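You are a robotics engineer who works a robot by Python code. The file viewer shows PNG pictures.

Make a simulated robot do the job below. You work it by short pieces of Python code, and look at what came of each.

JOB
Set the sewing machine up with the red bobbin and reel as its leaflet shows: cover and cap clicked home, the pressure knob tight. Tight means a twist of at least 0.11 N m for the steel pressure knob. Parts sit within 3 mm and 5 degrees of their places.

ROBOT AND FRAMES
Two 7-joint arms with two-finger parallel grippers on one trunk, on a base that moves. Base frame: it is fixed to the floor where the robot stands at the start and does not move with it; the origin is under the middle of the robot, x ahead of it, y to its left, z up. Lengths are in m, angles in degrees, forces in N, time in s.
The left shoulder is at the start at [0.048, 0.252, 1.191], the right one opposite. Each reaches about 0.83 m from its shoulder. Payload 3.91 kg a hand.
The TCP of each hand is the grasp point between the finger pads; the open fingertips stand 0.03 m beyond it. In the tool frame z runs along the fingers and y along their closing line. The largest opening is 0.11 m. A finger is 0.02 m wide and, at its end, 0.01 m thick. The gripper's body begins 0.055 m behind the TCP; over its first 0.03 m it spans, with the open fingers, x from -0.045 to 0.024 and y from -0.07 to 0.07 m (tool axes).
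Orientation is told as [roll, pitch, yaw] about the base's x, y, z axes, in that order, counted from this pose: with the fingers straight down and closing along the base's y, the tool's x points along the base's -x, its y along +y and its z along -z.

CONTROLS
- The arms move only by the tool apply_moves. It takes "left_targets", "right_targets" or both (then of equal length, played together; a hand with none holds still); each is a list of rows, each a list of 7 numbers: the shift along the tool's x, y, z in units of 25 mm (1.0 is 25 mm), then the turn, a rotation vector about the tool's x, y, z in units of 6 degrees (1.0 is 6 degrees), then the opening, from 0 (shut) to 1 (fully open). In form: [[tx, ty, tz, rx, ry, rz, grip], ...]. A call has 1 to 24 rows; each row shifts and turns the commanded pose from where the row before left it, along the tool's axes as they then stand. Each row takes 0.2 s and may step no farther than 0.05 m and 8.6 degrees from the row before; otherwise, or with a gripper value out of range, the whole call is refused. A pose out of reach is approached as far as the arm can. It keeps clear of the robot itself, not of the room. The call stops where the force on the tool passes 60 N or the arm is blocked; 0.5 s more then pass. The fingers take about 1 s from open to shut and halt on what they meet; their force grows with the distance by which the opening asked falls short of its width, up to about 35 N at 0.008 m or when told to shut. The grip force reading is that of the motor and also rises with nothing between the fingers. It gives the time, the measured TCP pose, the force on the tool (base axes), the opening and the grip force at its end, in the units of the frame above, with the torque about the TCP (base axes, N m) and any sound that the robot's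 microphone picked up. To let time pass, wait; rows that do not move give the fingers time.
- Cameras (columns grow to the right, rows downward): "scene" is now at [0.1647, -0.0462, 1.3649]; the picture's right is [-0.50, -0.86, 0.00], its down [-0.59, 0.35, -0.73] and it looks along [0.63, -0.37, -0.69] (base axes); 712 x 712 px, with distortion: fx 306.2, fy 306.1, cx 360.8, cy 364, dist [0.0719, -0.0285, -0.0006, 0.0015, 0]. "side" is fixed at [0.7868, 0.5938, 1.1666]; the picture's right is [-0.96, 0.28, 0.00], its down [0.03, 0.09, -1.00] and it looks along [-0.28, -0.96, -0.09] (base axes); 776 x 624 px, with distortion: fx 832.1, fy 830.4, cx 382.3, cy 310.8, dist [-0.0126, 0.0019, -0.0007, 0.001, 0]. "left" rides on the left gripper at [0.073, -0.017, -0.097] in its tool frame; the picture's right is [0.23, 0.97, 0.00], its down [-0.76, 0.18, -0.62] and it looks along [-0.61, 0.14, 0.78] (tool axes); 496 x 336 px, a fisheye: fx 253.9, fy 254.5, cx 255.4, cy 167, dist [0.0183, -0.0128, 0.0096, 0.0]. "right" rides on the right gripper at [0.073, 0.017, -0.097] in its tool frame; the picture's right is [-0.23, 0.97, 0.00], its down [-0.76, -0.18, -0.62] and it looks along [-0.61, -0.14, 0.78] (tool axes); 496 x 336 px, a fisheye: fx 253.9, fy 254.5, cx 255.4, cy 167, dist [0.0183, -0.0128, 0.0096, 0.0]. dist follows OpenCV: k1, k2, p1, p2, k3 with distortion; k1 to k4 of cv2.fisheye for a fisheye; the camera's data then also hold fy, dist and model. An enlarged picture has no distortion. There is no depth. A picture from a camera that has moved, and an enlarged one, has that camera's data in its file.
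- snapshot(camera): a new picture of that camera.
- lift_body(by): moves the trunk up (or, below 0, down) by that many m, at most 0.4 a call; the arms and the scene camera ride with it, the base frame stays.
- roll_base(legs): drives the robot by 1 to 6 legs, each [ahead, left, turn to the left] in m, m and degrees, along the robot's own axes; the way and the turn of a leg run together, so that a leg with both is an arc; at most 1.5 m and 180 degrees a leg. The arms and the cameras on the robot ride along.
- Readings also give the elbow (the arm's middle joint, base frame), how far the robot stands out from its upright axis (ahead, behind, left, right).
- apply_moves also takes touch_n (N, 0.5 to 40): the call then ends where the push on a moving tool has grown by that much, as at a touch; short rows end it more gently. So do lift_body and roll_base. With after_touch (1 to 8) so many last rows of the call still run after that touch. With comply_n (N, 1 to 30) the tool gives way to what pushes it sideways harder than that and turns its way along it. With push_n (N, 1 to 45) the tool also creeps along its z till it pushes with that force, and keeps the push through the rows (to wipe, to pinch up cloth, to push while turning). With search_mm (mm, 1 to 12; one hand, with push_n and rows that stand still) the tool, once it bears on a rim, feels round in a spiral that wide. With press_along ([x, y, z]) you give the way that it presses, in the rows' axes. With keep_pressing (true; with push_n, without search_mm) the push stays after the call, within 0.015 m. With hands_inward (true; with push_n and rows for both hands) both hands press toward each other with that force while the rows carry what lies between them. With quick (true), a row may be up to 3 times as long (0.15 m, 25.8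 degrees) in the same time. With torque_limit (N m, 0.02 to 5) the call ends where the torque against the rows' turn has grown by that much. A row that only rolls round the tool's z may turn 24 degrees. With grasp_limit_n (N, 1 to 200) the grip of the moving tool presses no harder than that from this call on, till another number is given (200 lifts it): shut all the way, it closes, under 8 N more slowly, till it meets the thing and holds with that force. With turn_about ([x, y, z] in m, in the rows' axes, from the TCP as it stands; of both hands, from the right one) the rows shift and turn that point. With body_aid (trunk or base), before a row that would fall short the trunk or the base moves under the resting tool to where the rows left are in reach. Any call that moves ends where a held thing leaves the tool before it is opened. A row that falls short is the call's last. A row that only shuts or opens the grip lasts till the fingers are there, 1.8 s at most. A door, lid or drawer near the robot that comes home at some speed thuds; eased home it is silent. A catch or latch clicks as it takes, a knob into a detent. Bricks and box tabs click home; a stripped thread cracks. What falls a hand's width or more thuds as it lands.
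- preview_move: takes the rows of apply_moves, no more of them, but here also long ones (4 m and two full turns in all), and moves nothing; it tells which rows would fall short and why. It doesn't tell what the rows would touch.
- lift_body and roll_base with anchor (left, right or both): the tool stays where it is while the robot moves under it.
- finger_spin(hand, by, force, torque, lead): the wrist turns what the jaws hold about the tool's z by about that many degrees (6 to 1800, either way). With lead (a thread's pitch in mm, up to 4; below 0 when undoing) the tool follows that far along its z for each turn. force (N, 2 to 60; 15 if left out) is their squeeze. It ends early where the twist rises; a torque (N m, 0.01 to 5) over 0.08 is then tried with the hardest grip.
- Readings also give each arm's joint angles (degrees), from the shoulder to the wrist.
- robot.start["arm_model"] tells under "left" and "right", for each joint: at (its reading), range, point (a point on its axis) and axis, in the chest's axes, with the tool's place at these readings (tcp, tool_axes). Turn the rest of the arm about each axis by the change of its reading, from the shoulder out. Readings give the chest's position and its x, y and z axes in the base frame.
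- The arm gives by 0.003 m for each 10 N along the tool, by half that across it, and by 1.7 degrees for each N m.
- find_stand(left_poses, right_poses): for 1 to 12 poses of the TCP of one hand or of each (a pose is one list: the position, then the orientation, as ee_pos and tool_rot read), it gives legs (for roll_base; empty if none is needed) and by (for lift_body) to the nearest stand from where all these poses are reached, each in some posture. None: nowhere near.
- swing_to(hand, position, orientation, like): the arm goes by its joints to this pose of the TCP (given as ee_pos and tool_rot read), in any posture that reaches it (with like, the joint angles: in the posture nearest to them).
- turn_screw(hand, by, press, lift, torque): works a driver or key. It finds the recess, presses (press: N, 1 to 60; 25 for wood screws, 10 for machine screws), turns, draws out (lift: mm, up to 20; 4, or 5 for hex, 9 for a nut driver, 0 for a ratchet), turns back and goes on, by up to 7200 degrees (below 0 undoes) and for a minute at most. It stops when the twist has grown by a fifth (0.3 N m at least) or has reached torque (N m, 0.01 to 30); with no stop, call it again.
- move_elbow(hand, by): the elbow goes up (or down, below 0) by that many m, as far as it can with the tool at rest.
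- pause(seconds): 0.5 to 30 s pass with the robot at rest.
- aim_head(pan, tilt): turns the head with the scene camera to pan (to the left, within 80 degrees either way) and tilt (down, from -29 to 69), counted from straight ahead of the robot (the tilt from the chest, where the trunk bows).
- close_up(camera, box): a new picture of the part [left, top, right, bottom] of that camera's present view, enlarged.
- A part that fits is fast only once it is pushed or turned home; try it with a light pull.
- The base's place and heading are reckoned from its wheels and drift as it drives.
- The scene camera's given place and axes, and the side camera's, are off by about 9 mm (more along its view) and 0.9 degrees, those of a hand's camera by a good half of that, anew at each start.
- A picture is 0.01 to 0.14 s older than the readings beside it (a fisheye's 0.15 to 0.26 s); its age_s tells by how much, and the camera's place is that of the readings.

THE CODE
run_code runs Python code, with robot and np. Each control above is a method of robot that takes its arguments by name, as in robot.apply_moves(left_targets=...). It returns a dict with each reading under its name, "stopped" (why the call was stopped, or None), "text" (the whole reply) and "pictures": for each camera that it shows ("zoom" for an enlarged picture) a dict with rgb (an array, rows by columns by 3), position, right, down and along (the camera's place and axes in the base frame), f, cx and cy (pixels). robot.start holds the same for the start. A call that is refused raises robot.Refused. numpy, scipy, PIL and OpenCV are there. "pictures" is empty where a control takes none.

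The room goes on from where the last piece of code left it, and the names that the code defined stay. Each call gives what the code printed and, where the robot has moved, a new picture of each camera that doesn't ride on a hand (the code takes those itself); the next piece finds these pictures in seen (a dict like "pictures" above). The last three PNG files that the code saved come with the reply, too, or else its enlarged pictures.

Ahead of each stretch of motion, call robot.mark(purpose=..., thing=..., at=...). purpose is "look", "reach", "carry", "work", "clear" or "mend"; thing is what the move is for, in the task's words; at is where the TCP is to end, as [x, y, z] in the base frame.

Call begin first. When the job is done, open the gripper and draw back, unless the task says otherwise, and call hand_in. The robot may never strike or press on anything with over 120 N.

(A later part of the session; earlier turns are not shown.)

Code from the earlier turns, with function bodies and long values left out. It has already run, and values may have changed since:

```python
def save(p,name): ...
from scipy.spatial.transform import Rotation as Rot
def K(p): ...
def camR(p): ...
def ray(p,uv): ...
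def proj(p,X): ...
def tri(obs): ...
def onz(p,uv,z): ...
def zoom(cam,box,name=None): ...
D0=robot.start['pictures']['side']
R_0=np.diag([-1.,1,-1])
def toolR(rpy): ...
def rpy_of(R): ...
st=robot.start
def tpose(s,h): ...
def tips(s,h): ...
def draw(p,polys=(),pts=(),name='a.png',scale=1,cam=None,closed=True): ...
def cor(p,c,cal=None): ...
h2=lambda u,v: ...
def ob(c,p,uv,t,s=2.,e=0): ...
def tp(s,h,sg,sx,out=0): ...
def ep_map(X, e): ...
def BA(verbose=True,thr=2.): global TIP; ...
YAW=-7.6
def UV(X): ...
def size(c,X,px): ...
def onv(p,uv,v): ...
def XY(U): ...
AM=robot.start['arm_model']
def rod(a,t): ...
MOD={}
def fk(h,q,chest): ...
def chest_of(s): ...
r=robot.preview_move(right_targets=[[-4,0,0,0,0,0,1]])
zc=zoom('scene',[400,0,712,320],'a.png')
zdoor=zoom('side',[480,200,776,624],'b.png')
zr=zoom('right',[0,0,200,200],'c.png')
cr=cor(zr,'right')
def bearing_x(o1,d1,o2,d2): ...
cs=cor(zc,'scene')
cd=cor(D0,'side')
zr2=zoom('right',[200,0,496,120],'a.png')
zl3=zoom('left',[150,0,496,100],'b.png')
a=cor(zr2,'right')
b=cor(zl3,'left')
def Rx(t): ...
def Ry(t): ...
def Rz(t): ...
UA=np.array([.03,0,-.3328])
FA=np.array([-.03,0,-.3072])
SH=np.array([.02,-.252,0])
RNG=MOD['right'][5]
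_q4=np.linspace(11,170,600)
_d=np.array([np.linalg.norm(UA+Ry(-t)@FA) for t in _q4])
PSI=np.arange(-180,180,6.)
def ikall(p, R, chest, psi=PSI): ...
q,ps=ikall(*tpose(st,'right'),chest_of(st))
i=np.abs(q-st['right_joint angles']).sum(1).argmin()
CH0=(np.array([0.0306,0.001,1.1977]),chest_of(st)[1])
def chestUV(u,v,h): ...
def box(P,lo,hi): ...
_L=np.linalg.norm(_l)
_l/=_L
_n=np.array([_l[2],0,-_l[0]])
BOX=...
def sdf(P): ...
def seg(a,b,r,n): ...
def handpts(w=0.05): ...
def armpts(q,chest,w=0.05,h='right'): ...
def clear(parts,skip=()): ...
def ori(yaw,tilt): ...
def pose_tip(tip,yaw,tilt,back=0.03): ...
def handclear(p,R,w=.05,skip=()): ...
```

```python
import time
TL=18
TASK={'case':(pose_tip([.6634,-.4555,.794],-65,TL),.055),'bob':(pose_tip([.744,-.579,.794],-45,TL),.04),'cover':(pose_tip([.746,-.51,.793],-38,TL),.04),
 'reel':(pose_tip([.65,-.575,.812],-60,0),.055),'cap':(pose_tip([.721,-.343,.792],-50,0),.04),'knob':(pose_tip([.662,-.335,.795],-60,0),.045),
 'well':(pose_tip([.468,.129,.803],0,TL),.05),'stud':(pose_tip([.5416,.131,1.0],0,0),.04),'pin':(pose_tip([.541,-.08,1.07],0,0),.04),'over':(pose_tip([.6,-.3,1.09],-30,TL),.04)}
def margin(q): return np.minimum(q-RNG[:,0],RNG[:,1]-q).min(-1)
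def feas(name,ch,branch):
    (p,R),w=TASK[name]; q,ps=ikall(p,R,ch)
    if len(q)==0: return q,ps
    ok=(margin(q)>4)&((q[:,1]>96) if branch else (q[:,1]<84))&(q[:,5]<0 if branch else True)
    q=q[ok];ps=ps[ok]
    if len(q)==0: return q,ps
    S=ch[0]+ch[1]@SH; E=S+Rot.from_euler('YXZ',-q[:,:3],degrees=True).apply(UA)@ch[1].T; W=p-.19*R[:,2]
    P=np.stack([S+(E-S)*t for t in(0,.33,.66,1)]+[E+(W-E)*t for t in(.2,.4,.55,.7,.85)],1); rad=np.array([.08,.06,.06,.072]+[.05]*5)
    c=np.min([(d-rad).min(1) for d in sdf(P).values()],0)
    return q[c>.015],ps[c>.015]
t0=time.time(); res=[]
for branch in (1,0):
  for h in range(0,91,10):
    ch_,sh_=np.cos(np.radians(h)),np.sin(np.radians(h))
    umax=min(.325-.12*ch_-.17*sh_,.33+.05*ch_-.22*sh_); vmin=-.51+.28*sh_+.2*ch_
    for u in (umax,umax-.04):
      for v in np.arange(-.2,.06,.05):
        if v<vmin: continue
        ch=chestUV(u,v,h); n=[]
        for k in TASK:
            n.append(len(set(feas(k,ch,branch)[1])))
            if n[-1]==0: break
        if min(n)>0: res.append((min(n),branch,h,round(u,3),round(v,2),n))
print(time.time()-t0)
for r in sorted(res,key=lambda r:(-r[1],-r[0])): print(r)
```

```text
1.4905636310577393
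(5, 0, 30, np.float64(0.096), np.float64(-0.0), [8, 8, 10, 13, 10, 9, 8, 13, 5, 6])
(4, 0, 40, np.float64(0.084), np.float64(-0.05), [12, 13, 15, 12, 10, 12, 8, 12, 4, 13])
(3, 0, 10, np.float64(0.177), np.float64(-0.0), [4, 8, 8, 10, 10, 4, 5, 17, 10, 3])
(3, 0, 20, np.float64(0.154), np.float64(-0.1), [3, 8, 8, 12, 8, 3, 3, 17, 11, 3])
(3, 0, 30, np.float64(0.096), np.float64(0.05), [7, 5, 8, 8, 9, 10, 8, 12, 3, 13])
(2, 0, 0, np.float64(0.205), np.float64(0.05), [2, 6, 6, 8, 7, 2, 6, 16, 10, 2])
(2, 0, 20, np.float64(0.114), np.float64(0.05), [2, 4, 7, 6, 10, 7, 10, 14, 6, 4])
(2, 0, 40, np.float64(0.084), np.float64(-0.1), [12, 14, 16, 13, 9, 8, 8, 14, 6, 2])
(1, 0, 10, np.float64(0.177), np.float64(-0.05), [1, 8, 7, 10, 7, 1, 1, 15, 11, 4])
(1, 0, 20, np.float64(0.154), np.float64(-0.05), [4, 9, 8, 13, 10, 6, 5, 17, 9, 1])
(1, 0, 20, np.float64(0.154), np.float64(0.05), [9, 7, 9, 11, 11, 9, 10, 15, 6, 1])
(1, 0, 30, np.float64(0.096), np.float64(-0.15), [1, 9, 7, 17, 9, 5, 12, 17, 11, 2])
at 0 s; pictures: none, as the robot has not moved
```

```python
def show(u,v,h,names=None,step=2):
    ch=chestUV(u,v,h); print('STAND',u,v,h,'shoulder',ch[0]+ch[1]@SH)
    for k in names or TASK:
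        (p,R),w=TASK[k]; q,ps=ikall(p,R,ch,np.arange(-60,121,20.))
        for qq,pp in zip(q,ps):
            c=clear(armpts(qq,ch,w),('hand',))
            if c[0]>0.0: print('  ',k,pp,np.round(qq).astype(int),c)
show(.13,-.05,30,['case','bob','well','stud','pin','over'])
show(.12,-.15,70,['case','bob','well','stud','pin','over'])
```

```text
case -20.0 [139  34 144 111 156   9  77] (0.0297, 'fore', 'leaflet')
   case -20.0 [ -41  146  -36  111  -24   -9 -103] (0.0297, 'fore', 'leaflet')
   case 0.0 [-30 133 -31 111  53 -15 168] (0.0264, 'fore', 'leaflet')
   case 20.0 [-16 119 -30 111  64 -29 144] (0.0176, 'fore', 'leaflet')
   case 40.0 [  7 106 -39 111  64 -45 132] (0.0059, 'fore', 'leaflet')
   case -20.0 [-41 146 -36 111 156   9  77] (0.0297, 'fore', 'leaflet')
   case 0.0 [ -30  133  -31  111 -127   15  -12] (0.0263, 'fore', 'leaflet')
   case 20.0 [ -16  119  -30  111 -116   29  -36] (0.0175, 'fore', 'leaflet')
   case 40.0 [   7  106  -39  111 -116   45  -48] (0.0059, 'fore', 'leaflet')
   bob -60.0 [112  33 125  81 -81 -41 -48] (0.0753, 'upper', 'leaflet')
   bob -40.0 [124  41 134  81 -95 -28 -48] (0.0784, 'fore', 'leaflet')
   bob -20.0 [ 136   50  141   81 -121  -15  -37] (0.0736, 'fore', 'leaflet')
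   bob 0.0 [149  60 146  81 163  -9  26] (0.0643, 'fore', 'leaflet')
   bob 20.0 [166  71 146  81 109 -19  65] (0.0508, 'fore', 'leaflet')
   bob -60.0 [112  33 125  81  99  41 132] (0.0753, 'upper', 'leaflet')
   bob -40.0 [124  41 134  81  85  28 132] (0.0784, 'fore', 'leaflet')
   bob -20.0 [136  50 141  81  59  15 143] (0.0736, 'fore', 'leaflet')
   bob 0.0 [ 149   60  146   81  -17    9 -154] (0.0644, 'fore', 'leaflet')
   bob 20.0 [ 166   71  146   81  -71   19 -115] (0.0508, 'fore', 'leaflet')
   bob -40.0 [-56 139 -46  81 -95 -28 -48] (0.0784, 'fore', 'leaflet')
   bob -20.0 [ -44  130  -39   81 -121  -15  -37] (0.0735, 'fore', 'leaflet')
   bob 0.0 [-31 120 -34  81 163  -9  26] (0.0643, 'fore', 'leaflet')
   bob 20.0 [-14 109 -34  81 109 -19  65] (0.0507, 'fore', 'leaflet')
   bob 40.0 [ 21 100 -52  81  90 -33  70] (0.0284, 'fore', 'leaflet')
   bob 60.0 [ 106   99 -121   81   77  -46   68] (0.0017, 'fore', 'leaflet')
   bob -40.0 [-56 139 -46  81  85  28 132] (0.0784, 'fore', 'leaflet')
   bob -20.0 [-44 130 -39  81  59  15 143] (0.0736, 'fore', 'leaflet')
   bob 0.0 [ -31  120  -34   81  -17    9 -154] (0.0643, 'fore', 'leaflet')
   bob 20.0 [ -14  109  -34   81  -71   19 -115] (0.0508, 'fore', 'leaflet')
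   bob 40.0 [  21  100  -52   81  -90   33 -110] (0.0284, 'fore', 'leaflet')
   bob 60.0 [ 106   99 -121   81 -103   46 -112] (0.0017, 'fore', 'leaflet')
   well 40.0 [ 127  -13 -139  108   79  -51  152] (0.0572, 'fore', 'arm')
   well 60.0 [ 116   -2 -128  108   70  -67  147] (0.044, 'fore', 'arm')
   well 80.0 [ 103    6 -115  108   61  -82  140] (0.0218, 'fore', 'arm')
   well 40.0 [ 127  -13 -139  108 -101   51  -28] (0.0573, 'fore', 'arm')
   well 60.0 [ 116   -2 -128  108 -110   67  -33] (0.0441, 'fore', 'arm')
   well 80.0 [ 103    6 -115  108 -119   82  -40] (0.0218, 'fore', 'arm')
   stud 20.0 [ 159   -3 -146  103  151  -44   80] (0.1809, 'fore', 'arm')
   stud 40.0 [ 150    9 -132  103  128  -55   97] (0.1809, 'fore', 'arm')
   stud 60.0 [ 137   17 -116  103  112  -69  106] (0.1579, 'elbow', 'back')
   stud 80.0 [122  22 -98 103  99 -84 110] (0.1309, 'upper', 'leaflet')
   stud 100.0 [ 105   21  -79  103   87 -100  111] (0.0692, 'upper', 'leaflet')
   stud 20.0 [ 159   -3 -146  103  -29   44 -100] (0.181, 'fore', 'arm')
   stud 40.0 [ 150    9 -132  103  -52   55  -83] (0.181, 'fore', 'arm')
   stud 60.0 [ 137   17 -116  103  -68   69  -74] (0.1579, 'elbow', 'back')
   stud 80.0 [122  22 -98 103 -81  84 -70] (0.1309, 'upper', 'leaflet')
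   stud 100.0 [105  21 -79 103 -93 100 -69] (0.0692, 'upper', 'leaflet')
   pin 60.0 [ 169   48 -136  133  119  -70   95] (0.1938, 'shoulder', 'wheel')
   pin 80.0 [ 144   58 -107  133  111  -87  103] (0.166, 'upper', 'leaflet')
   pin 100.0 [ 111   57  -69  133  105 -105  109] (0.0939, 'elbow', 'leaflet')
   pin 60.0 [ 169   48 -136  133  -61   70  -85] (0.1938, 'shoulder', 'wheel')
   pin 80.0 [ 144   58 -107  133  -69   87  -77] (0.166, 'upper', 'leaflet')
   pin 100.0 [111  57 -69 133 -75 105 -71] (0.0939, 'elbow', 'leaflet')
   pin 40.0 [  3 146  26 133 132 -54  82] (0.1938, 'shoulder', 'wheel')
   pin 60.0 [-11 132  44 133 119 -70  95] (0.1938, 'shoulder', 'wheel')
   pin 80.0 [-36 122  73 133 111 -87 103] (0.1661, 'upper', 'leaflet')
   pin 40.0 [  3 146  26 133 -48  54 -98] (0.1938, 'shoulder', 'wheel')
   pin 60.0 [-11 132  44 133 -61  70 -85] (0.1938, 'shoulder', 'wheel')
   pin 80.0 [-36 122  73 133 -69  87 -77] (0.1661, 'upper', 'leaflet')
   over 60.0 [ 48 131 -22 142 103 -70  95] (0.0198, 'elbow', 'frame')
   over 80.0 [ 61 114 -24 142  98 -89  98] (0.0477, 'elbow', 'side')
   over 100.0 [ 103   99  -56  142   93 -109  100] (0.0437, 'elbow', 'side')
   over 60.0 [ 48 131 -22 142 -77  70 -85] (0.0198, 'elbow', 'frame')
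   over 80.0 [ 61 114 -24 142 -82  89 -82] (0.0477, 'elbow', 'side')
   over 100.0 [103  99 -56 142 -87 109 -80] (0.0437, 'elbow', 'side')
STAND 0.12 -0.15 70 shoulder [ 0.3727 -0.1895  1.1906]
   case -60.0 [121  62 122 118 -52 -42 -63] (0.0382, 'fore', 'leaflet')
   case -40.0 [158  68 100 118 -45 -29 -84] (0.0382, 'fore', 'leaflet')
   case -60.0 [121  62 122 118 128  42 117] (0.0381, 'fore', 'leaflet')
   case -40.0 [158  68 100 118 135  29  96] (0.0381, 'fore', 'leaflet')
   case -60.0 [-59 118 -58 118 -52 -42 -63] (0.0381, 'fore', 'leaflet')
   case -40.0 [-22 112 -80 118 -45 -29 -84] (0.0381, 'fore', 'leaflet')
   case -20.0 [  21  114 -109  118  -19  -19 -122] (0.0347, 'fore', 'leaflet')
   case 20.0 [  74  132 -132  118   47  -30  148] (0.0196, 'fore', 'leaflet')
   case 40.0 [  91  143 -132  118   53  -44  129] (0.0043, 'fore', 'leaflet')
   case -60.0 [-59 118 -58 118 128  42 117] (0.038, 'fore', 'leaflet')
   case -40.0 [-22 112 -80 118 135  29  96] (0.038, 'fore', 'leaflet')
   case -20.0 [  21  114 -109  118  161   19   58] (0.0346, 'fore', 'leaflet')
   case 0.0 [  53  121 -126  118 -155   20    2] (0.0296, 'fore', 'leaflet')
   case 20.0 [  74  132 -132  118 -133   30  -32] (0.0195, 'fore', 'leaflet')
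   case 40.0 [  91  143 -132  118 -127   44  -51] (0.0043, 'fore', 'leaflet')
   bob -60.0 [122  81 115  87 -74 -44 -65] (0.0567, 'elbow', 'back')
   bob -60.0 [122  81 115  87 106  44 115] (0.0567, 'elbow', 'back')
   bob -60.0 [-58  99 -65  87 -74 -44 -65] (0.0567, 'elbow', 'back')
   bob -40.0 [  25  101 -132   87  -85  -30  -69] (0.0751, 'fore', 'back')
   bob -20.0 [  56  112 -147   87 -100  -16  -68] (0.08, 'fore', 'back')
   bob 20.0 [  85  133 -141   87  102  -15   63] (0.0565, 'fore', 'leaflet')
   bob 40.0 [  97  143 -134   87   85  -29   66] (0.0321, 'fore', 'leaflet')
   bob -60.0 [-58  99 -65  87 106  44 115] (0.0567, 'elbow', 'back')
   bob -40.0 [  25  101 -132   87   95   30  111] (0.0751, 'fore', 'back')
   bob -20.0 [  56  112 -147   87   80   16  112] (0.08, 'fore', 'back')
   bob 20.0 [  85  133 -141   87  -78   15 -117] (0.0565, 'fore', 'leaflet')
   bob 40.0 [  97  143 -134   87  -95   29 -114] (0.0322, 'fore', 'leaflet')
   well 60.0 [ 118   32 -134  121   66  -70  166] (0.0371, 'fore', 'arm')
   well 80.0 [ 100   41 -113  121   59  -86  158] (0.0131, 'fore', 'arm')
   well 60.0 [ 118   32 -134  121 -114   70  -14] (0.0372, 'fore', 'arm')
   well 80.0 [ 100   41 -113  121 -121   86  -22] (0.0132, 'fore', 'arm')
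   stud 60.0 [ 160   52 -146  122  108  -65  121] (0.0858, 'elbow', 'back')
   stud 80.0 [ 136   63 -114  122   99  -83  126] (0.0547, 'elbow', 'back')
   stud 100.0 [  97   64  -69  122   90 -101  127] (0.0512, 'elbow', 'back')
   stud 60.0 [ 160   52 -146  122  -72   65  -59] (0.0858, 'elbow', 'back')
   stud 80.0 [ 136   63 -114  122  -81   83  -54] (0.0547, 'elbow', 'back')
   stud 100.0 [ 97  64 -69 122 -90 101 -53] (0.0512, 'elbow', 'back')
   stud 40.0 [-10 143  16 122 122 -49 112] (0.1407, 'elbow', 'back')
   stud 60.0 [-20 128  34 122 108 -65 121] (0.0858, 'elbow', 'back')
   stud 80.0 [-44 117  66 122  99 -83 126] (0.0547, 'elbow', 'back')
   stud 40.0 [-10 143  16 122 -58  49 -68] (0.1407, 'elbow', 'back')
   stud 60.0 [-20 128  34 122 -72  65 -59] (0.0858, 'elbow', 'back')
   stud 80.0 [-44 117  66 122 -81  83 -54] (0.0547, 'elbow', 'back')
at 0 s; pictures: none, as the robot has not moved
```

```python
def chestUV(u,v,h,dz=0,pitch=None):
    R=CH0[1] if pitch is None else Ry(pitch)
    return Rz(h)@CH0[0]+[u,v,dz],Rz(h)@R
def linkclear(q,p,R,ch):
    S=ch[0]+ch[1]@SH; E=S+Rot.from_euler('YXZ',-q[:,:3],degrees=True).apply(UA)@ch[1].T; W=p-.19*R[:,2]
    P=np.stack([S+(E-S)*t for t in(0,.33,.66,1)]+[E+(W-E)*t for t in(.2,.4,.55,.7,.8,.9)],1); rad=np.array([.08,.06,.06,.072]+[.047]*6)
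    return np.min([(d-rad).min(1) for d in sdf(P).values()],0)
T2={'case':[pose_tip([.6634,-.4555,.794],y,TL) for y in(-80,-110)],'bob':[pose_tip([.744,-.579,.794],-45,TL)],'cover':[pose_tip([.746,-.51,.793],-38,TL)],
 'reel':[pose_tip([.65,-.575,.815],-60,0)],'cap':[pose_tip([.721,-.343,.792],-50,0)],'knob':[pose_tip([.662,-.335,.795],-60,0)],
 'well':[pose_tip([.468,.129,.803],0,TL)],'stud':[pose_tip([.5416,.131,1.0],0,0)],'pin':[pose_tip([.541,-.08,1.08],0,0)],
 'over':[pose_tip([.69,-.25,1.06],-40,TL)],'overreel':[pose_tip([.67,-.52,.95],-60,0)],'overbob':[pose_tip([.73,-.52,.95],-45,TL)]}
PS2=np.arange(0,121,4.)
def best(k,ch):
    b=(-1,None,None)
    for p,R in T2[k]:
        q,ps=ikall(p,R,ch,PS2)
        if len(q)==0: continue
        ok=(margin(q)>5)&(q[:,1]<80)&(q[:,5]>0)&(q[:,2]<0); q=q[ok];ps=ps[ok]
        if len(q)==0: continue
        c=linkclear(q,p,R,ch); i=c.argmax()
        if c[i]>b[0]: b=(c[i],ps[i],q[i])
    return b
res=[]
for dz,pit in((0,None),(.06,15)):
  for h in range(-40,41,10):
    ch_,sh_=np.cos(np.radians(h)),abs(np.sin(np.radians(h)))
    umax=.335-.12*ch_-.17*sh_
    for u in (umax,umax-.03,umax-.06):
      for v in np.arange(-.2,.16,.025):
        ch=chestUV(u,v,h,dz,pit); n=[]
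        for k in T2:
            n.append(best(k,ch)[0])
            if n[-1]<-.02: break
        if min(n)>-.02: res.append((round(min(n),3),dz,h,round(u,3),round(v,3),np.round(n,3)))
for dz in (0,.06):
  for r in sorted([r for r in res if r[1]==dz],key=lambda r:-r[0])[:12]: print(*r)
```

```text
-0.003 0 0 0.185 -0.025 [ 0.015  0.005  0.007 -0.003  0.044  0.015 -0.001  0.182  0.181  0.139  0.025  0.034]
-0.003 0 0 0.155 -0.025 [ 0.012  0.001  0.004 -0.003  0.034  0.009  0.022  0.182  0.18   0.135  0.025  0.046]
-0.004 0 0 0.215 0.025 [ 0.015  0.005  0.006 -0.004  0.042  0.01   0.018  0.2    0.197  0.135  0.024  0.042]
-0.004 0 0 0.215 0.1 [ 0.006 -0.002  0.002 -0.004  0.031  0.001  0.046  0.203  0.181  0.118  0.051  0.06 ]
-0.004 0 0 0.185 0.025 [ 0.009 -0.002  0.005 -0.004  0.038  0.009  0.044  0.2    0.184  0.13   0.024  0.044]
-0.005 0 0 0.215 0.075 [ 0.009 -0.002  0.    -0.005  0.034  0.004  0.045  0.203  0.19   0.122  0.043  0.043]
-0.005 0 0 0.215 0.125 [ 0.003 -0.004 -0.002 -0.005  0.028 -0.002  0.05   0.203  0.171  0.118  0.071  0.077]
-0.005 0 0 0.185 -0.0 [ 0.012  0.002  0.004 -0.005  0.041  0.012  0.01   0.196  0.185  0.136  0.022  0.046]
-0.006 0 0 0.215 0.05 [ 0.012  0.002  0.003 -0.006  0.038  0.007  0.039  0.202  0.2    0.128  0.03   0.037]
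-0.006 0 0 0.185 0.05 [ 0.006 -0.002  0.002 -0.006  0.035  0.002  0.05   0.201  0.188  0.124  0.033  0.047]
-0.006 0 0 0.185 0.075 [ 0.003 -0.004 -0.002 -0.006  0.031 -0.     0.051  0.202  0.178  0.119  0.047  0.057]
-0.006 0 0 0.155 -0.0 [ 0.009 -0.003  0.001 -0.006  0.031  0.006  0.039  0.195  0.18   0.13   0.022  0.046]
0.008 0.06 0 0.215 -0.0 [0.031 0.02  0.023 0.009 0.058 0.022 0.008 0.198 0.207 0.153 0.027 0.041]
0.008 0.06 0 0.215 0.025 [0.028 0.02  0.024 0.008 0.054 0.019 0.028 0.201 0.23  0.154 0.031 0.057]
0.008 0.06 0 0.215 0.05 [0.025 0.016 0.02  0.008 0.051 0.016 0.042 0.203 0.229 0.146 0.032 0.056]
0.008 0.06 0 0.185 -0.025 [0.027 0.016 0.023 0.008 0.051 0.023 0.019 0.182 0.182 0.149 0.02  0.038]
0.008 0.06 10 0.187 -0.025 [0.031 0.026 0.027 0.008 0.064 0.027 0.045 0.194 0.194 0.129 0.012 0.035]
0.008 0.06 10 0.157 -0.025 [0.029 0.018 0.025 0.008 0.055 0.021 0.051 0.194 0.194 0.143 0.015 0.033]
0.008 0.06 10 0.157 0.025 [0.023 0.016 0.019 0.008 0.048 0.015 0.056 0.204 0.216 0.137 0.02  0.049]
0.007 0.06 0 0.185 0.025 [0.021 0.011 0.016 0.007 0.049 0.018 0.049 0.2   0.229 0.148 0.034 0.059]
0.007 0.06 0 0.155 -0.025 [0.023 0.009 0.014 0.007 0.044 0.017 0.04  0.182 0.182 0.143 0.034 0.055]
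0.007 0.06 10 0.187 -0.0 [0.032 0.022 0.024 0.007 0.06  0.023 0.048 0.203 0.219 0.129 0.012 0.032]
0.007 0.06 10 0.157 -0.05 [0.033 0.022 0.024 0.007 0.058 0.024 0.044 0.169 0.169 0.141 0.019 0.038]
0.007 0.06 10 0.157 -0.0 [0.026 0.018 0.022 0.007 0.051 0.018 0.053 0.202 0.215 0.145 0.014 0.052]
at 0 s; pictures: none, as the robot has not moved
```

```python
def jac(q,ch,h='right'):
    p,R,J,A=fk(h,q,ch); return p,R,np.r_[np.cross(A,p-J).T,A.T]
def dik(q,p1,R1,ch,it=6,h='right'):
    q=np.array(q,float)
    for _ in range(it):
        p,R,J=jac(q,ch,h); e=np.r_[p1-p,Rot.from_matrix(R1@R.T).as_rotvec()]
        if np.abs(e).max()<1e-4: break
        free=np.ones(7,bool)
        for _ in range(3):
            Jf=J*free; dq=np.degrees(Jf.T@np.linalg.solve(Jf@Jf.T+1e-5*np.eye(6),e))
            bad=((q+dq<RNG[:,0]+1)&(dq<0))|((q+dq>RNG[:,1]-1)&(dq>0))
            if not bad.any(): break
            free&=~bad
        q=q+dq*min(1,10/max(np.abs(dq).max(),1e-9))
    return q,np.abs(e).max()
def interp(poses,step=.02,astep=5):
    out=[]
    for (p0,R0_),(p1,R1) in zip(poses[:-1],poses[1:]):
        rv=Rot.from_matrix(R1@R0_.T).as_rotvec(); n=int(max(1,np.ceil(np.linalg.norm(p1-p0)/step-1e-9),np.ceil(np.degrees(np.linalg.norm(rv))/astep-1e-9)))
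        out+=[(p0+(p1-p0)*k/n,Rot.from_rotvec(rv*k/n).as_matrix()@R0_) for k in range(1,n+1)]
    return out
def simpath(q,poses,ch,step=.03):
    Q=[];C=[];err=0
    for p,R in interp(poses,step,8):
        q,e=dik(q,p,R,ch); err=max(err,e); Q.append(q); C.append(linkclear(q[None],p,R,ch)[0])
    return np.array(Q),np.array(C),err
PICK={'case':([.6634,-.4555,.794],-65,TL),'bob':([.744,-.579,.794],-45,TL),'cover':([.746,-.51,.793],-38,TL),'reel':([.65,-.575,.815],-60,0),'cap':([.721,-.343,.792],-50,0),'knob':([.662,-.335,.795],-60,0)}
def outpath(k):
    t,y,tl=PICK[k]; P=[pose_tip(t,y,tl),pose_tip([t[0],t[1],.87],y,tl),pose_tip([.70,-.30,1.0],-40,tl),pose_tip([.66,-.12,1.05],-20,tl)]
    if tl: P+=[pose_tip([.56,.0,1.05],0,tl),pose_tip([.47,.05,1.03],0,tl),pose_tip([.455,.129,.86],0,tl),pose_tip([.468,.129,.803],0,tl)]
    elif k=='knob': P+=[pose_tip([.5416,.131,1.04],0,0),pose_tip([.5416,.131,1.0],0,0)]
    else: P+=[pose_tip([.541,-.08,1.09],0,0),pose_tip([.541,-.08,1.02],0,0)]
    return P
def evalstand(ch,names=PICK,verbose=False):
    out=[]
    for k in names:
        P=outpath(k); q,ps=ikall(*P[0],ch,np.array([-5.,5,15,25]))
        b=(-1,0,0)
        for qq,pp in zip(q,ps):
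            if qq[5]>0 or qq[2]>0 or margin(qq)<4: continue
            Q,C,e=simpath(qq,P,ch); m=margin(Q).min(); s=min(C.min(),.002*m+.01) if e<2e-3 else -.5
            if verbose: print(k,pp,np.round(qq),np.round(Q[-1]),round(C.min(),3),C.argmin(),round(m),round(e,4),np.abs(np.diff(Q,axis=0)).max().round())
            if s>b[0]: b=(s,pp,m)
        out.append(b[0])
        if b[0]<0 and not verbose: break
    return out
t0=time.time()
for h in (35,45,55,65,75):
  for su in (.25,.30,.35):
    for sv in (-.27,-.2,-.13):
        ch=chestUV(0,0,h,.06,12); S=ch[0]+ch[1]@SH; u,v=su-S[0],sv-S[1]; ch=chestUV(u,v,h,.06,12)
        o=evalstand(ch)
        if min(o)>0 or len(o)>1: print(h,su,sv,round(u,3),round(v,3),np.round(o,3))
print(time.time()-t0)
```

```text
65 0.25 -0.27 0.001 -0.209 [ 0.008 -1.   ]
75 0.25 -0.27 -0.005 -0.253 [ 0.009 -1.   ]
75 0.35 -0.27 0.095 -0.253 [ 0.003 -1.   ]
6.031088590621948
at 0 s; pictures: none, as the robot has not moved
```

```python
for st_ in [(.05,-.14,55),(.08,-.17,70)]:
    ch=chestUV(*st_,.06,12); print(st_,ch[0]+ch[1]@SH)
    evalstand(ch,verbose=True)
    for k in ['case']:
      for p,R in outpath(k):
        q,ps=ikall(p,R,ch,np.arange(-20,121,10.)); ok=(q[:,5]<0)&(q[:,2]<0)
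        print(p)
        for a,b,c in zip(q[ok],ps[ok],linkclear(q[ok],p,R,ch)): 
            if c>0: print('    ',b,np.round(a).astype(int),round(c,3))
```

```text
[-34. 114. -37. 100. 143.  -7.  80.] [-47. 146.  39. 101. 114. -56. 103.] 0.052 0 1 0.0 8.0
knob 15.0 [-21. 108. -43. 100. 111. -14. 107.] [-47. 145.  40. 101. 113. -57. 103.] 0.051 0 2 0.0 8.0
knob 25.0 [  1. 103. -57. 100.  98. -21. 114.] [-47. 146.  39. 101. 114. -56. 103.] 0.049 0 1 0.0 8.0
[ 0.6595 -0.4471  0.8225]
     -20.0 [ -52  119  -40  100  -14   -9 -112] 0.026
     -10.0 [ -41  114  -43  100   30  -10 -162] 0.024
     0.0 [-26 109 -50 100  52 -15 170] 0.022
     10.0 [ -4 104 -65 100  59 -22 155] 0.019
     20.0 [ 27 103 -88 100  61 -29 146] 0.014
     30.0 [  59  104 -113  100   61  -36  139] 0.009
     40.0 [  82  108 -128  100   60  -43  133] 0.003
[ 0.6595 -0.4471  0.8985]
     -20.0 [-35 127 -57 109 -39  -6 -88] 0.049
     0.0 [ -9 119 -66 109  65 -13 156] 0.048
     10.0 [  6 117 -73 109  70 -21 145] 0.047
     20.0 [ 24 115 -83 109  71 -29 138] 0.045
     30.0 [ 43 115 -94 109  70 -37 133] 0.042
     40.0 [  61  116 -104  109   68  -45  128] 0.039
     50.0 [  77  119 -112  109   65  -52  124] 0.035
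     60.0 [  91  122 -118  109   63  -60  120] 0.031
     70.0 [ 103  126 -122  109   59  -67  115] 0.027
     80.0 [ 114  130 -124  109   55  -75  110] 0.019
     90.0 [ 123  135 -125  109   51  -81  105] 0.01
[ 0.6929 -0.294   1.0285]
     10.0 [ -4 142 -49 121  99 -21 113] 0.141
     20.0 [  4 137 -49 121  93 -29 115] 0.141
     30.0 [ 13 131 -50 121  88 -38 115] 0.142
     40.0 [ 24 126 -53 121  85 -47 114] 0.142
     50.0 [ 36 121 -58 121  81 -56 113] 0.135
     60.0 [ 52 117 -66 121  78 -65 111] 0.109
     70.0 [ 70 115 -77 121  74 -74 109] 0.09
     80.0 [ 91 114 -91 121  70 -83 106] 0.078
     90.0 [ 111  115 -104  121   66  -91  103] 0.074
     100.0 [ 129  118 -115  121   61  -99   99] 0.079
     110.0 [ 144  122 -122  121   56 -107   94] 0.057
     120.0 [ 156  126 -127  121   50 -114   88] 0.034
[ 0.6513 -0.1168  1.0785]
     90.0 [ 131   89 -118  126   74  -97  111] 0.141
     100.0 [  22   82   -4  126   70 -106  108] 0.094
     30.0 [ -4 142 -16 126  98 -42 115] 0.188
     40.0 [ -1 133 -12 126  93 -52 116] 0.186
     50.0 [  1 125  -9 126  89 -61 116] 0.185
     60.0 [  3 116  -6 126  86 -70 116] 0.184
     70.0 [  5 108  -2 126  82 -79 115] 0.183
[0.5507 0.     1.0785]
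     60.0 [ 151   53 -147  131   85  -71  123] 0.165
     70.0 [ 140   60 -133  131   82  -81  122] 0.149
     80.0 [ 124   65 -114  131   79  -90  120] 0.139
     90.0 [103  67 -90 131  75 -99 118] 0.135
     100.0 [  82   65  -66  131   71 -108  115] 0.101
[0.4607 0.05   1.0585]
     40.0 [ 149   26 -147  132   92  -56  142] 0.215
     50.0 [ 142   33 -139  132   89  -65  142] 0.197
     60.0 [ 135   39 -130  132   86  -75  142] 0.172
     70.0 [ 125   44 -119  132   82  -84  141] 0.153
     80.0 [ 113   47 -105  132   79  -93  139] 0.142
     90.0 [ 100   49  -91  132   75 -103  137] 0.138
     100.0 [  87   48  -76  132   71 -112  134] 0.091
[0.4457 0.129  0.8885]
     40.0 [ 118   11 -146  107   78  -51  153] 0.102
     50.0 [ 113   17 -139  107   74  -59  150] 0.099
     60.0 [ 107   23 -130  107   70  -67  147] 0.095
     70.0 [ 100   27 -121  107   65  -74  144] 0.091
     80.0 [  92   31 -111  107   61  -82  140] 0.075
     90.0 [  83   33 -100  107   55  -89  135] 0.041
     100.0 [ 74  33 -89 107  50 -96 130] 0.009
[0.4587 0.129  0.8315]
     50.0 [ 105   17 -140  100   69  -56  150] 0.057
     60.0 [  99   22 -132  100   65  -63  146] 0.052
     70.0 [  93   26 -122  100   60  -70  142] 0.047
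     80.0 [  85   30 -112  100   55  -77  138] 0.039
     90.0 [  77   32 -101  100   50  -83  133] 0.011
(0.08, -0.17, 70) [ 0.333  -0.2087  1.2535]
case -5.0 [  38.  107. -122.  106.   23.  -17. -166.] [ -69.  142.   19.  135.   35.  -62. -171.] 0.028 0 -3 0.1727 10.0
case 15.0 [  70.  117. -139.  106.   46.  -27.  157.] [-65. 146.  32. 117.  65. -57. 160.] 0.023 0 1 0.0424 11.0
case 25.0 [  80.  123. -141.  106.   50.  -33.  146.] [ 68.  45. -91. 109.  46. -89. 141.] 0.014 35 1 0.0021 19.0
cover -5.0 [  59.  107. -143.   86.  -47.   -4. -127.] [ -59.  145.   28.  120. -114.   55.  -20.] 0.055 37 2 0.2232 59.0
cap -5.0 [  -5.  105.  -77.   95. -156.  -10.    9.] [ -19.  145.  -41.  137. -166.    2.    4.] 0.062 0 -2 0.1664 10.0
cap 5.0 [ 22. 105. -96.  95. 156. -10.  52.] [  3. 146. -31. 142. 113. -25.  95.] 0.064 0 1 0.0172 10.0
cap 15.0 [  48.  107. -114.   95.  124.  -16.   78.] [  3. 145. -31. 142. 113. -26.  96.] 0.066 0 2 0.0172 8.0
cap 25.0 [  67.  110. -125.   95.  108.  -22.   89.] [ 11. 135. -31. 142. 103. -38. 103.] 0.068 0 2 0.0172 12.0
knob -5.0 [  2. 107. -84. 108. -77.  -4. -61.] [-29. 146.  11. 114. -58.  40. -74.] 0.057 0 1 0.1126 52.0
knob 5.0 [  28.  108. -103.  108.   77.   -4.  139.] [-33. 135.  23. 114. 110. -51. 113.] 0.056 0 9 0.0001 10.0
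knob 15.0 [  51.  110. -118.  108.   82.  -13.  129.] [-37. 130.  29. 114. 105. -57. 115.] 0.053 0 9 0.0001 24.0
knob 25.0 [  68.  115. -127.  108.   81.  -21.  124.] [  60.   57.  -43.  114.   74. -107.  115.] 0.05 0 3 0.0001 10.0
[ 0.6595 -0.4471  0.8225]
     -20.0 [  -6  103  -89  106  -12  -16 -121] 0.03
     -10.0 [  26  105 -113  106   13  -16 -152] 0.029
     10.0 [  64  114 -136  106   43  -24  164] 0.023
     20.0 [  76  120 -140  106   49  -30  151] 0.017
     30.0 [  85  126 -141  106   51  -36  141] 0.011
     40.0 [  92  132 -141  106   52  -43  133] 0.004
[ 0.6595 -0.4471  0.8985]
     -20.0 [  -1  116  -95  115  -25  -13 -110] 0.053
     -10.0 [  17  118 -105  115   11  -12 -152] 0.052
     10.0 [  46  124 -119  115   53  -22  155] 0.049
     20.0 [  58  128 -123  115   58  -29  143] 0.046
     30.0 [  68  133 -125  115   60  -37  135] 0.043
     40.0 [  78  137 -126  115   60  -44  128] 0.039
     50.0 [  86  142 -126  115   59  -52  122] 0.035
     60.0 [  95  147 -125  115   58  -59  117] 0.031
[ 0.6929 -0.294   1.0285]
     -10.0 [  -7  146  -75  131    2   -3 -148] 0.137
     0.0 [  4 144 -76 131  72 -10 138] 0.138
     10.0 [ 14 142 -77 131  78 -19 128] 0.138
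     20.0 [ 25 140 -80 131  79 -28 124] 0.139
     30.0 [ 37 139 -82 131  78 -37 120] 0.14
     40.0 [ 48 138 -85 131  77 -46 117] 0.141
     50.0 [ 60 137 -88 131  75 -55 115] 0.138
     60.0 [ 72 137 -91 131  73 -64 112] 0.111
     70.0 [ 84 138 -95 131  71 -73 109] 0.092
     80.0 [ 96 139 -98 131  68 -82 105] 0.081
     90.0 [ 107  140 -100  131   65  -91  101] 0.077
     100.0 [ 118  142 -102  131   61  -99   97] 0.083
     110.0 [ 129  144 -104  131   56 -107   92] 0.056
     120.0 [ 139  146 -105  131   51 -115   86] 0.033
[ 0.6513 -0.1168  1.0785]
     30.0 [ 15 142 -41 138  90 -41 123] 0.185
     40.0 [ 23 135 -42 138  88 -51 123] 0.184
     50.0 [ 32 129 -44 138  85 -61 122] 0.177
     60.0 [ 43 122 -49 138  83 -70 121] 0.165
     70.0 [ 58 117 -57 138  80 -80 120] 0.156
     80.0 [ 77 113 -70 138  78 -89 118] 0.15
     90.0 [101 111 -88 138  75 -98 116] 0.145
     100.0 [ 125  112 -106  138   71 -108  113] 0.097
[0.5507 0.     1.0785]
     90.0 [ 106   83  -93  143   77 -102  128] 0.087
     100.0 [  51   79  -35  143   74 -111  125] 0.09
     30.0 [ -4 147  -6 143  90 -44 134] 0.202
     40.0 [ -4 137  -2 143  88 -53 134] 0.173
[0.4607 0.05   1.0585]
     60.0 [ 143   48 -139  142   86  -76  154] 0.13
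     70.0 [ 132   55 -127  142   83  -86  153] 0.11
     80.0 [ 117   59 -110  142   81  -95  152] 0.098
     90.0 [  99   61  -91  142   78 -105  150] 0.095
     100.0 [  81   59  -71  142   75 -114  148] 0.1
[0.4457 0.129  0.8885]
     50.0 [ 115   28 -143  116   70  -61  163] 0.096
     60.0 [ 108   34 -134  116   67  -69  159] 0.093
     70.0 [ 100   39 -123  116   63  -77  155] 0.087
     80.0 [  90   43 -111  116   59  -84  151] 0.078
     90.0 [ 79  45 -97 116  55 -92 146] 0.056
     100.0 [ 68  45 -83 116  49 -99 141] 0.02
[0.4587 0.129  0.8315]
     50.0 [ 106   28 -143  109   64  -58  163] 0.053
     60.0 [ 100   34 -133  109   61  -66  158] 0.047
     70.0 [  92   39 -123  109   57  -73  154] 0.04
     80.0 [  83   42 -110  109   53  -80  149] 0.031
     90.0 [ 72  44 -97 109  48 -86 143] 0.023
at 0 s; pictures: none, as the robot has not moved
```

```python
def bestpose(ch,poses,w,psis=np.arange(0,100,5.),cond=lambda q:True):
    b=(-1,)
    for tag,(p,R) in poses:
        q,ps=ikall(p,R,ch,psis)
        if len(q)==0: continue
        ok=(margin(q)>10)&(q[:,5]<-14)&cond(q); q=q[ok];ps=ps[ok]
        if len(q)==0: continue
        c=linkclear(q,p,R,ch); i=c.argmax()
        if c[i]>b[0]: b=(round(c[i],3),tag,ps[i],np.round(q[i]).astype(int))
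    return b
YS={'case':(-70,-85,-100,85,100),'bob':(-45,),'cover':(-38,),'reel':(-60,),'cap':(-50,),'knob':(-60,)}
def rate(ch):
    o={k:bestpose(ch,[(y,pose_tip(PICK[k][0],y,PICK[k][2])) for y in YS[k]],.05,cond=lambda q:(q[:,1]>100)&(q[:,2]<0)) for k in PICK}
    o['well']=bestpose(ch,[(0,pose_tip([.468,.129,.803],0,TL))],.05,cond=lambda q:(q[:,1]<80)&(q[:,2]<0))
    o['wellup']=bestpose(ch,[(0,pose_tip([.44,.10,1.0],0,TL))],.05,cond=lambda q:(q[:,1]<80)&(q[:,2]<0))
    o['pin']=bestpose(ch,[(0,pose_tip([.541,-.08,1.08],0,0))],.05)
    return o
for h in (30,40,50,60):
  for su in (.26,.30,.34):
    for sv in (-.3,-.24,-.18):
        ch=chestUV(0,0,h,.06,12); S=ch[0]+ch[1]@SH; u,v=su-S[0],sv-S[1]; ch=chestUV(u,v,h,.06,12)
        o=rate(ch); print(h,su,sv,round(u,3),round(v,3),[float(b[0]) for b in o.values()],o['case'][1:])
for k,b in rate(chestUV(.06,-.12,50,.06,12)).items(): print(k,b)
```

```text
30 0.26 -0.3 0.091 -0.108 [-1.0, -1.0, -1.0, 0.028, -1.0, -1.0, 0.059, 0.158, 0.158] ()
30 0.26 -0.24 0.091 -0.048 [0.031, -1.0, -1.0, 0.023, -1.0, 0.041, 0.057, 0.218, 0.207] (-85, np.float64(15.0), array([-55, 121,  -7,  91,  90, -28, 143]))
30 0.26 -0.18 0.091 0.012 [0.031, -1.0, -1.0, -1.0, -1.0, 0.039, 0.051, -1.0, -1.0] (-85, np.float64(5.0), array([-56, 121, -15,  85, 106, -20, 126]))
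30 0.3 -0.3 0.131 -0.108 [0.052, 0.058, 0.062, 0.035, -1.0, 0.05, 0.054, 0.159, 0.159] (100, np.float64(0.0), array([ -54,  122,  -20,   88, -151,  -29, -158]))
30 0.3 -0.24 0.131 -0.048 [0.056, 0.051, 0.052, 0.029, -1.0, 0.046, 0.054, 0.219, -1.0] (-100, np.float64(5.0), array([-55, 127, -14,  96,  98, -22, 156]))
30 0.3 -0.18 0.131 0.012 [0.053, -1.0, 0.045, 0.01, 0.069, 0.044, 0.047, -1.0, -1.0] (-100, np.float64(0.0), array([-55, 123, -20,  90, 111, -18, 138]))
30 0.34 -0.3 0.171 -0.108 [0.042, 0.065, 0.075, 0.032, -1.0, 0.054, 0.046, 0.165, -1.0] (85, np.float64(5.0), array([ -43,  115,  -28,   99, -143,  -18, -159]))
30 0.34 -0.24 0.171 -0.048 [0.039, 0.055, 0.06, 0.035, 0.065, 0.051, 0.051, 0.217, -1.0] (85, np.float64(0.0), array([ -42,  112,  -34,   90, -147,  -27, -158]))
30 0.34 -0.18 0.171 0.012 [0.06, -1.0, -1.0, 0.028, 0.069, 0.047, 0.041, -1.0, -1.0] (-100, np.float64(0.0), array([-50, 121, -24,  98,  89, -17, 158]))
40 0.26 -0.3 0.06 -0.14 [0.05, 0.051, 0.052, 0.028, -1.0, 0.044, 0.059, 0.158, 0.158] (-100, np.float64(10.0), array([-55, 123, -11,  91, 108, -28, 152]))
40 0.26 -0.24 0.06 -0.08 [0.05, -1.0, 0.046, 0.015, -1.0, 0.041, 0.057, 0.218, 0.21] (-100, np.float64(0.0), array([-56, 122, -19,  87, 123, -21, 135]))
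40 0.26 -0.18 0.06 -0.02 [0.045, -1.0, -1.0, -0.025, 0.072, 0.039, 0.051, -1.0, -1.0] (-100, np.float64(0.0), array([-54, 115, -22,  80, 129, -22, 122]))
40 0.3 -0.3 0.1 -0.14 [0.052, 0.058, 0.062, 0.035, 0.066, 0.05, 0.057, 0.159, 0.159] (100, np.float64(0.0), array([ -45,  113,  -31,   88, -151,  -29, -158]))
40 0.3 -0.24 0.1 -0.08 [0.057, -1.0, 0.052, 0.029, 0.069, 0.046, 0.054, 0.219, -1.0] (-100, np.float64(0.0), array([-51, 121, -24,  96, 104, -18, 154]))
40 0.3 -0.18 0.1 -0.02 [0.053, -1.0, -1.0, 0.021, 0.071, 0.044, 0.047, -1.0, -1.0] (-100, np.float64(0.0), array([-46, 114, -29,  90, 111, -18, 138]))
40 0.34 -0.3 0.14 -0.14 [0.042, 0.065, 0.075, 0.032, 0.063, 0.054, 0.054, 0.165, -1.0] (85, np.float64(5.0), array([ -25,  108,  -47,   99, -143,  -18, -159]))
40 0.34 -0.24 0.14 -0.08 [0.039, 0.043, 0.06, 0.035, 0.067, 0.051, 0.051, 0.217, -1.0] (85, np.float64(0.0), array([ -21,  105,  -56,   90, -147,  -27, -158]))
40 0.34 -0.18 0.14 -0.02 [0.06, -0.035, 0.045, 0.028, 0.068, 0.047, 0.041, -1.0, -1.0] (-100, np.float64(0.0), array([-39, 113, -37,  98,  89, -17, 158]))
50 0.26 -0.3 0.035 -0.177 [0.052, -1.0, 0.052, 0.028, 0.07, 0.044, 0.059, 0.158, 0.158] (-100, np.float64(0.0), array([-52, 120, -23,  91, 121, -21, 145]))
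50 0.26 -0.24 0.035 -0.117 [0.05, -1.0, -1.0, 0.023, 0.072, 0.041, 0.057, 0.218, 0.213] (-100, np.float64(0.0), array([-47, 113, -29,  87, 123, -21, 135]))
50 0.26 -0.18 0.035 -0.057 [0.045, -1.0, -1.0, -0.007, 0.072, 0.039, 0.051, -1.0, -1.0] (-100, np.float64(0.0), array([-40, 107, -37,  80, 129, -22, 122]))
50 0.3 -0.3 0.075 -0.177 [0.052, 0.046, 0.062, 0.035, 0.067, 0.05, 0.057, 0.159, 0.159] (100, np.float64(0.0), array([ -25,  105,  -52,   88, -151,  -29, -158]))
50 0.3 -0.24 0.075 -0.117 [0.057, 0.045, 0.045, 0.029, 0.069, 0.046, 0.054, 0.219, -1.0] (-100, np.float64(0.0), array([-40, 113, -35,  96, 104, -18, 154]))
50 0.3 -0.18 0.075 -0.057 [0.053, -0.024, 0.042, 0.007, 0.069, 0.044, 0.047, -1.0, -1.0] (-100, np.float64(0.0), array([-29, 107, -48,  90, 111, -18, 138]))
50 0.34 -0.3 0.115 -0.177 [0.042, 0.065, 0.075, 0.032, 0.064, 0.054, 0.054, 0.165, -1.0] (85, np.float64(5.0), array([   8,  104,  -81,   99, -143,  -18, -159]))
50 0.34 -0.24 0.115 -0.117 [0.041, 0.055, 0.06, 0.035, 0.066, 0.051, 0.051, 0.217, -1.0] (-100, np.float64(40.0), array([  76,  105, -123,  103,   69,  -49,  160]))
50 0.34 -0.18 0.115 -0.057 [0.06, -0.006, 0.049, 0.015, 0.071, 0.047, 0.041, -1.0, -1.0] (-100, np.float64(0.0), array([-17, 106, -60,  98,  89, -17, 158]))
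60 0.26 -0.3 0.018 -0.218 [0.052, 0.046, 0.044, 0.028, 0.07, 0.044, 0.059, 0.158, 0.158] (-100, np.float64(0.0), array([-42, 112, -34,  91, 121, -21, 145]))
60 0.26 -0.24 0.018 -0.158 [0.05, -0.02, 0.043, 0.01, 0.07, 0.041, 0.057, 0.216, 0.213] (-100, np.float64(0.0), array([-29, 106, -48,  87, 123, -21, 135]))
60 0.26 -0.18 0.018 -0.098 [0.045, -0.019, -0.017, -0.004, 0.055, 0.039, 0.051, -1.0, -1.0] (-100, np.float64(0.0), array([ -6, 101, -72,  80, 129, -22, 122]))
60 0.3 -0.3 0.058 -0.218 [0.052, 0.058, 0.062, 0.035, 0.067, 0.05, 0.057, 0.159, 0.159] (100, np.float64(0.0), array([  15,  102,  -93,   88, -151,  -29, -158]))
60 0.3 -0.24 0.058 -0.158 [0.057, 0.001, 0.052, 0.015, 0.07, 0.046, 0.054, 0.204, -1.0] (-100, np.float64(0.0), array([-19, 106, -58,  96, 104, -18, 154]))
60 0.3 -0.18 0.058 -0.098 [0.053, -0.008, -0.001, 0.007, 0.072, 0.044, 0.047, -1.0, -1.0] (-100, np.float64(0.0), array([  8, 102, -86,  90, 111, -18, 138]))
60 0.34 -0.3 0.098 -0.218 [0.042, 0.065, 0.075, 0.032, 0.068, 0.054, 0.054, 0.165, -1.0] (85, np.float64(5.0), array([  44,  107, -118,   99, -143,  -18, -159]))
60 0.34 -0.24 0.098 -0.158 [0.041, 0.012, 0.06, 0.018, 0.07, 0.051, 0.051, 0.2, -1.0] (-100, np.float64(40.0), array([  86,  114, -133,  103,   69,  -49,  160]))
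60 0.34 -0.18 0.098 -0.098 [0.06, 0.007, 0.01, 0.012, 0.071, 0.047, 0.041, -1.0, -1.0] (-100, np.float64(0.0), array([ 20, 104, -98,  98,  89, -17, 158]))
case (np.float64(0.055), -100, np.float64(0.0), array([-43, 113, -33,  92, 112, -19, 146]))
bob (np.float64(-0.037), -45, np.float64(95.0), array([ 143,  129, -135,   69,   55,  -60,   54]))
cover (np.float64(0.039), -38, np.float64(35.0), array([  79,  101, -127,   80,   80,  -26,   82]))
reel (np.float64(0.027), -60, np.float64(15.0), array([  56,  106, -121,   76,  150,  -29,   38]))
cap (np.float64(0.07), -50, np.float64(30.0), array([-31, 101, -20,  86, 115, -29,  84]))
knob (np.float64(0.044), -60, np.float64(20.0), array([-26, 108, -33, 100, 103, -17, 112]))
well (np.float64(0.055), 0, np.float64(55.0), array([ 102,   14, -136,  100,   67,  -60,  148]))
wellup (np.float64(0.215), 0, np.float64(45.0), array([ 136,   16, -135,  123,   91,  -61,  146]))
pin (np.float64(0.215), 0, np.float64(45.0), array([ -1, 135,   3, 134, 118, -52,  90]))
at 0 s; pictures: none, as the robot has not moved
```

```python
LOG=[]
def rep(r,hands=('right',)):
    global S
    if 'right_ee_pos' in r: S=r; LOG.append({k:v for k,v in r.items() if k!='pictures'})
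    known={'stopped','text','pictures','time_s','trunk travel left (down, up)','robot x, y, heading','stands out','chest position','chest axes','head pan, tilt'}
    print('t',r.get('time_s'),'stopped:',r.get('stopped'),{k:v for k,v in r.items() if k not in known and not k.startswith(('left_','right_'))})
    for h in hands: print('  ',{k[len(h)+1:]:(np.array(v).tolist()) for k,v in r.items() if k.startswith(h+'_')})
    print('   chest',r.get('chest position'),'travel',r.get('trunk travel left (down, up)'))
    return r
robot.mark(purpose='reach',thing='bobbin case',at=[0.597,-0.539,0.825])
r=rep(robot.roll_base(legs=[[0.05,0.0,30]]),('left','right')); print(r['text'])
if not r['stopped']:
    r=robot.lift_body(by=0.06); rep(r,()); print(r['text'])
```

```text
t 2.3 stopped: None {}
   {'ee_pos': [0.4288, 0.22, 1.2418], 'tool_rot': [0.0, 0.0, 30.5], 'force': [-0.4, -0.7, -1.0], 'ft_torque': [-0.01, 0.01, 0.02], 'grip_width': 0.1099, 'gripper_force': 0.1, 'joint angles': [138.1, 7.7, -83.3, 80.7, -64.3, 103.6, -102.2], 'elbow': [0.2098, 0.4166, 1.3473]}
   {'ee_pos': [0.5003, -0.1968, 1.1654], 'tool_rot': [0.0, -0.1, 30.6], 'force': [-0.2, -0.3, 0.1], 'ft_torque': [-0.02, 0.0, -0.01], 'grip_width': 0.11, 'gripper_force': 0.1, 'joint angles': [40.7, 140.0, -14.8, 129.6, 134.8, -71.0, 15.8], 'elbow': [0.2786, -0.3973, 1.4335]}
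   chest [0.0746, 0.0287, 1.1968] travel [-0.449, 0.066]
time_s: 2.3
left_ee_pos: [0.4288, 0.22, 1.2418]
left_tool_rot: [0.0, 0.0, 30.5]
left_force: [-0.4, -0.7, -1.0]
left_ft_torque: [-0.01, 0.01, 0.02]
left_grip_width: 0.1099
left_gripper_force: 0.1
left_joint angles: [138.1, 7.7, -83.3, 80.7, -64.3, 103.6, -102.2]
left_elbow: [0.2098, 0.4166, 1.3473]
right_ee_pos: [0.5003, -0.1968, 1.1654]
right_tool_rot: [0.0, -0.1, 30.6]
right_force: [-0.2, -0.3, 0.1]
right_ft_torque: [-0.02, 0.0, -0.01]
right_grip_width: 0.11
right_gripper_force: 0.1
right_joint angles: [40.7, 140.0, -14.8, 129.6, 134.8, -71.0, 15.8]
right_elbow: [0.2786, -0.3973, 1.4335]
trunk travel left (down, up): [-0.449, 0.066]
robot x, y, heading: [0.046, 0.0141, 30.6]
stands out: [0.477, 0.28, 0.332, 0.547]
chest position: [0.0746, 0.0287, 1.1968]
chest axes: [[0.8049, 0.4751, -0.3556], [-0.5084, 0.8611, -0.0002], [0.3061, 0.181, 0.9346]]
head pan, tilt: [-30.2, 43.4]
t 3.6 stopped: None {}
   chest [0.0392, 0.0081, 1.2579] travel [-0.509, 0.006]
time_s: 3.6
left_ee_pos: [0.4303, 0.2202, 1.2988]
left_tool_rot: [-0.1, 0.2, 30.7]
left_force: [-0.1, 0.3, 0.6]
left_ft_torque: [0.01, 0.02, 0.0]
left_grip_width: 0.1099
left_gripper_force: 0.1
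left_joint angles: [117.0, 4.0, -73.9, 71.7, -76.6, 111.6, -106.9]
left_elbow: [0.202, 0.3871, 1.3688]
right_ee_pos: [0.5016, -0.1972, 1.224]
right_tool_rot: [-0.2, 0.4, 30.6]
right_force: [0.7, -0.2, 0.9]
right_ft_torque: [-0.01, -0.03, 0.01]
right_grip_width: 0.11
right_gripper_force: 0.0
right_joint angles: [20.2, 119.1, 1.9, 123.7, 121.9, -86.2, 29.9]
right_elbow: [0.3283, -0.4526, 1.4199]
trunk travel left (down, up): [-0.509, 0.006]
robot x, y, heading: [0.0461, 0.0141, 30.6]
stands out: [0.481, 0.28, 0.319, 0.623]
chest position: [0.0392, 0.0081, 1.2579]
chest axes: [[0.8515, 0.503, -0.1481], [-0.5086, 0.861, 0.0], [0.1275, 0.0753, 0.989]]
head pan, tilt: [-30.2, 43.4]
at 4 s; pictures: scene, side
```

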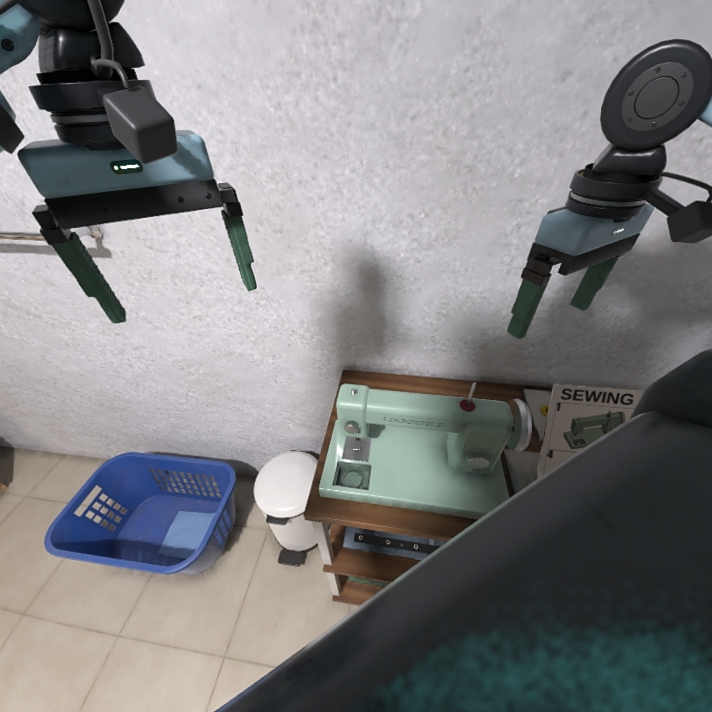

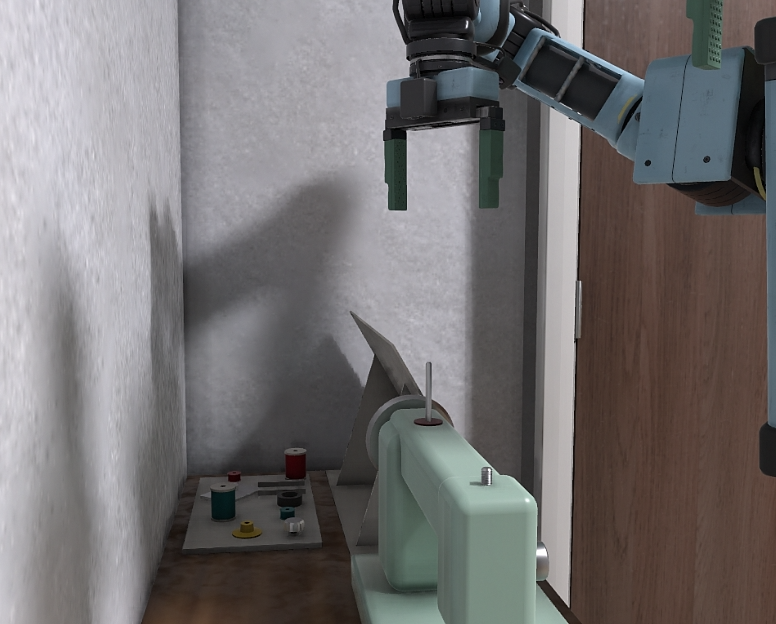

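```python
print({a:b for a,b in seen['scene'].items() if a!='rgb'})
S1=seen['scene']
for h in('left','right'):
    q=np.array(LOG[0][h+'_joint angles']); c0=chest_of(LOG[0]); c1=chest_of(LOG[1]); p0,R0_=tpose(LOG[0],h); p1,R1=tpose(LOG[1],h)
    for t in np.linspace(0,1,11):
        ch=(c0[0]+t*(c1[0]-c0[0]),Rot.from_rotvec(t*Rot.from_matrix(c1[1]@c0[1].T).as_rotvec()).as_matrix()@c0[1])
        q,e=dik(q,p0+t*(p1-p0),R1,ch,h=h)
    print(h,q.round(1),LOG[1][h+'_joint angles'],fk(h,LOG[1][h+'_joint angles'],c1)[0]-p1)
x,y,hd=S['robot x, y, heading']
CH0=(Rz(-hd)@(chest_of(S)[0]-[x,y,0]),Rz(-hd)@chest_of(S)[1]); print(CH0)
c=cor(S1,'scene')
for uv in [(220,710),(400,570),(634,414),(712,350)]:
    d=Rz(-hd)@ray(c,uv); print(d/abs(d[2]))
print(Rz(-hd)@(c['position']-[x,y,0]))
za=zoom('right',[0,0,250,200],'a.png'); zb=zoom('side',[380,0,776,300],'b.png'); zc=zoom('right',[250,0,496,120],'c.png')
```

```text
{'position': array([0.1569, 0.0234, 1.4343]), 'right': array([ 0.0072, -1.    ,  0.0004]), 'down': array([-0.6876, -0.0053, -0.726 ]), 'along': array([ 0.726 ,  0.0049, -0.6876]), 'f': 306.2, 'cx': 360.8, 'cy': 364.0, 'fy': 306.1, 'dist': array([ 0.0719, -0.0285, -0.0006,  0.0015,  0.    ]), 'model': 'radial', 'age_s': 0.031}
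left [ 126.2    5.3  -88.2   71.5  -64.6  102.3 -110.4] [117.0, 4.0, -73.9, 71.7, -76.6, 111.6, -106.9] [-0.0004  0.0004 -0.0004]
right [ 18.6 137.9  -8.6 123.7 133.6 -70.3  17.3] [20.2, 119.1, 1.9, 123.7, 121.9, -86.2, 29.9] [-0.0003  0.0011 -0.0001]
(array([-0.009 , -0.0017,  1.2579]), array([[ 0.989 ,  0.0005,  0.1481],
       [-0.0005,  1.    , -0.0001],
       [-0.1481,  0.    ,  0.989 ]]))
[ 0.1613  0.271  -1.    ]
[ 0.1749 -0.208  -1.    ]
[ 0.1586 -1.3068 -1.    ]
[ 0.1914 -2.0104 -1.    ]
[ 0.1096 -0.0316  1.4304]
at 4 s; pictures: a.png, b.png, c.png
```

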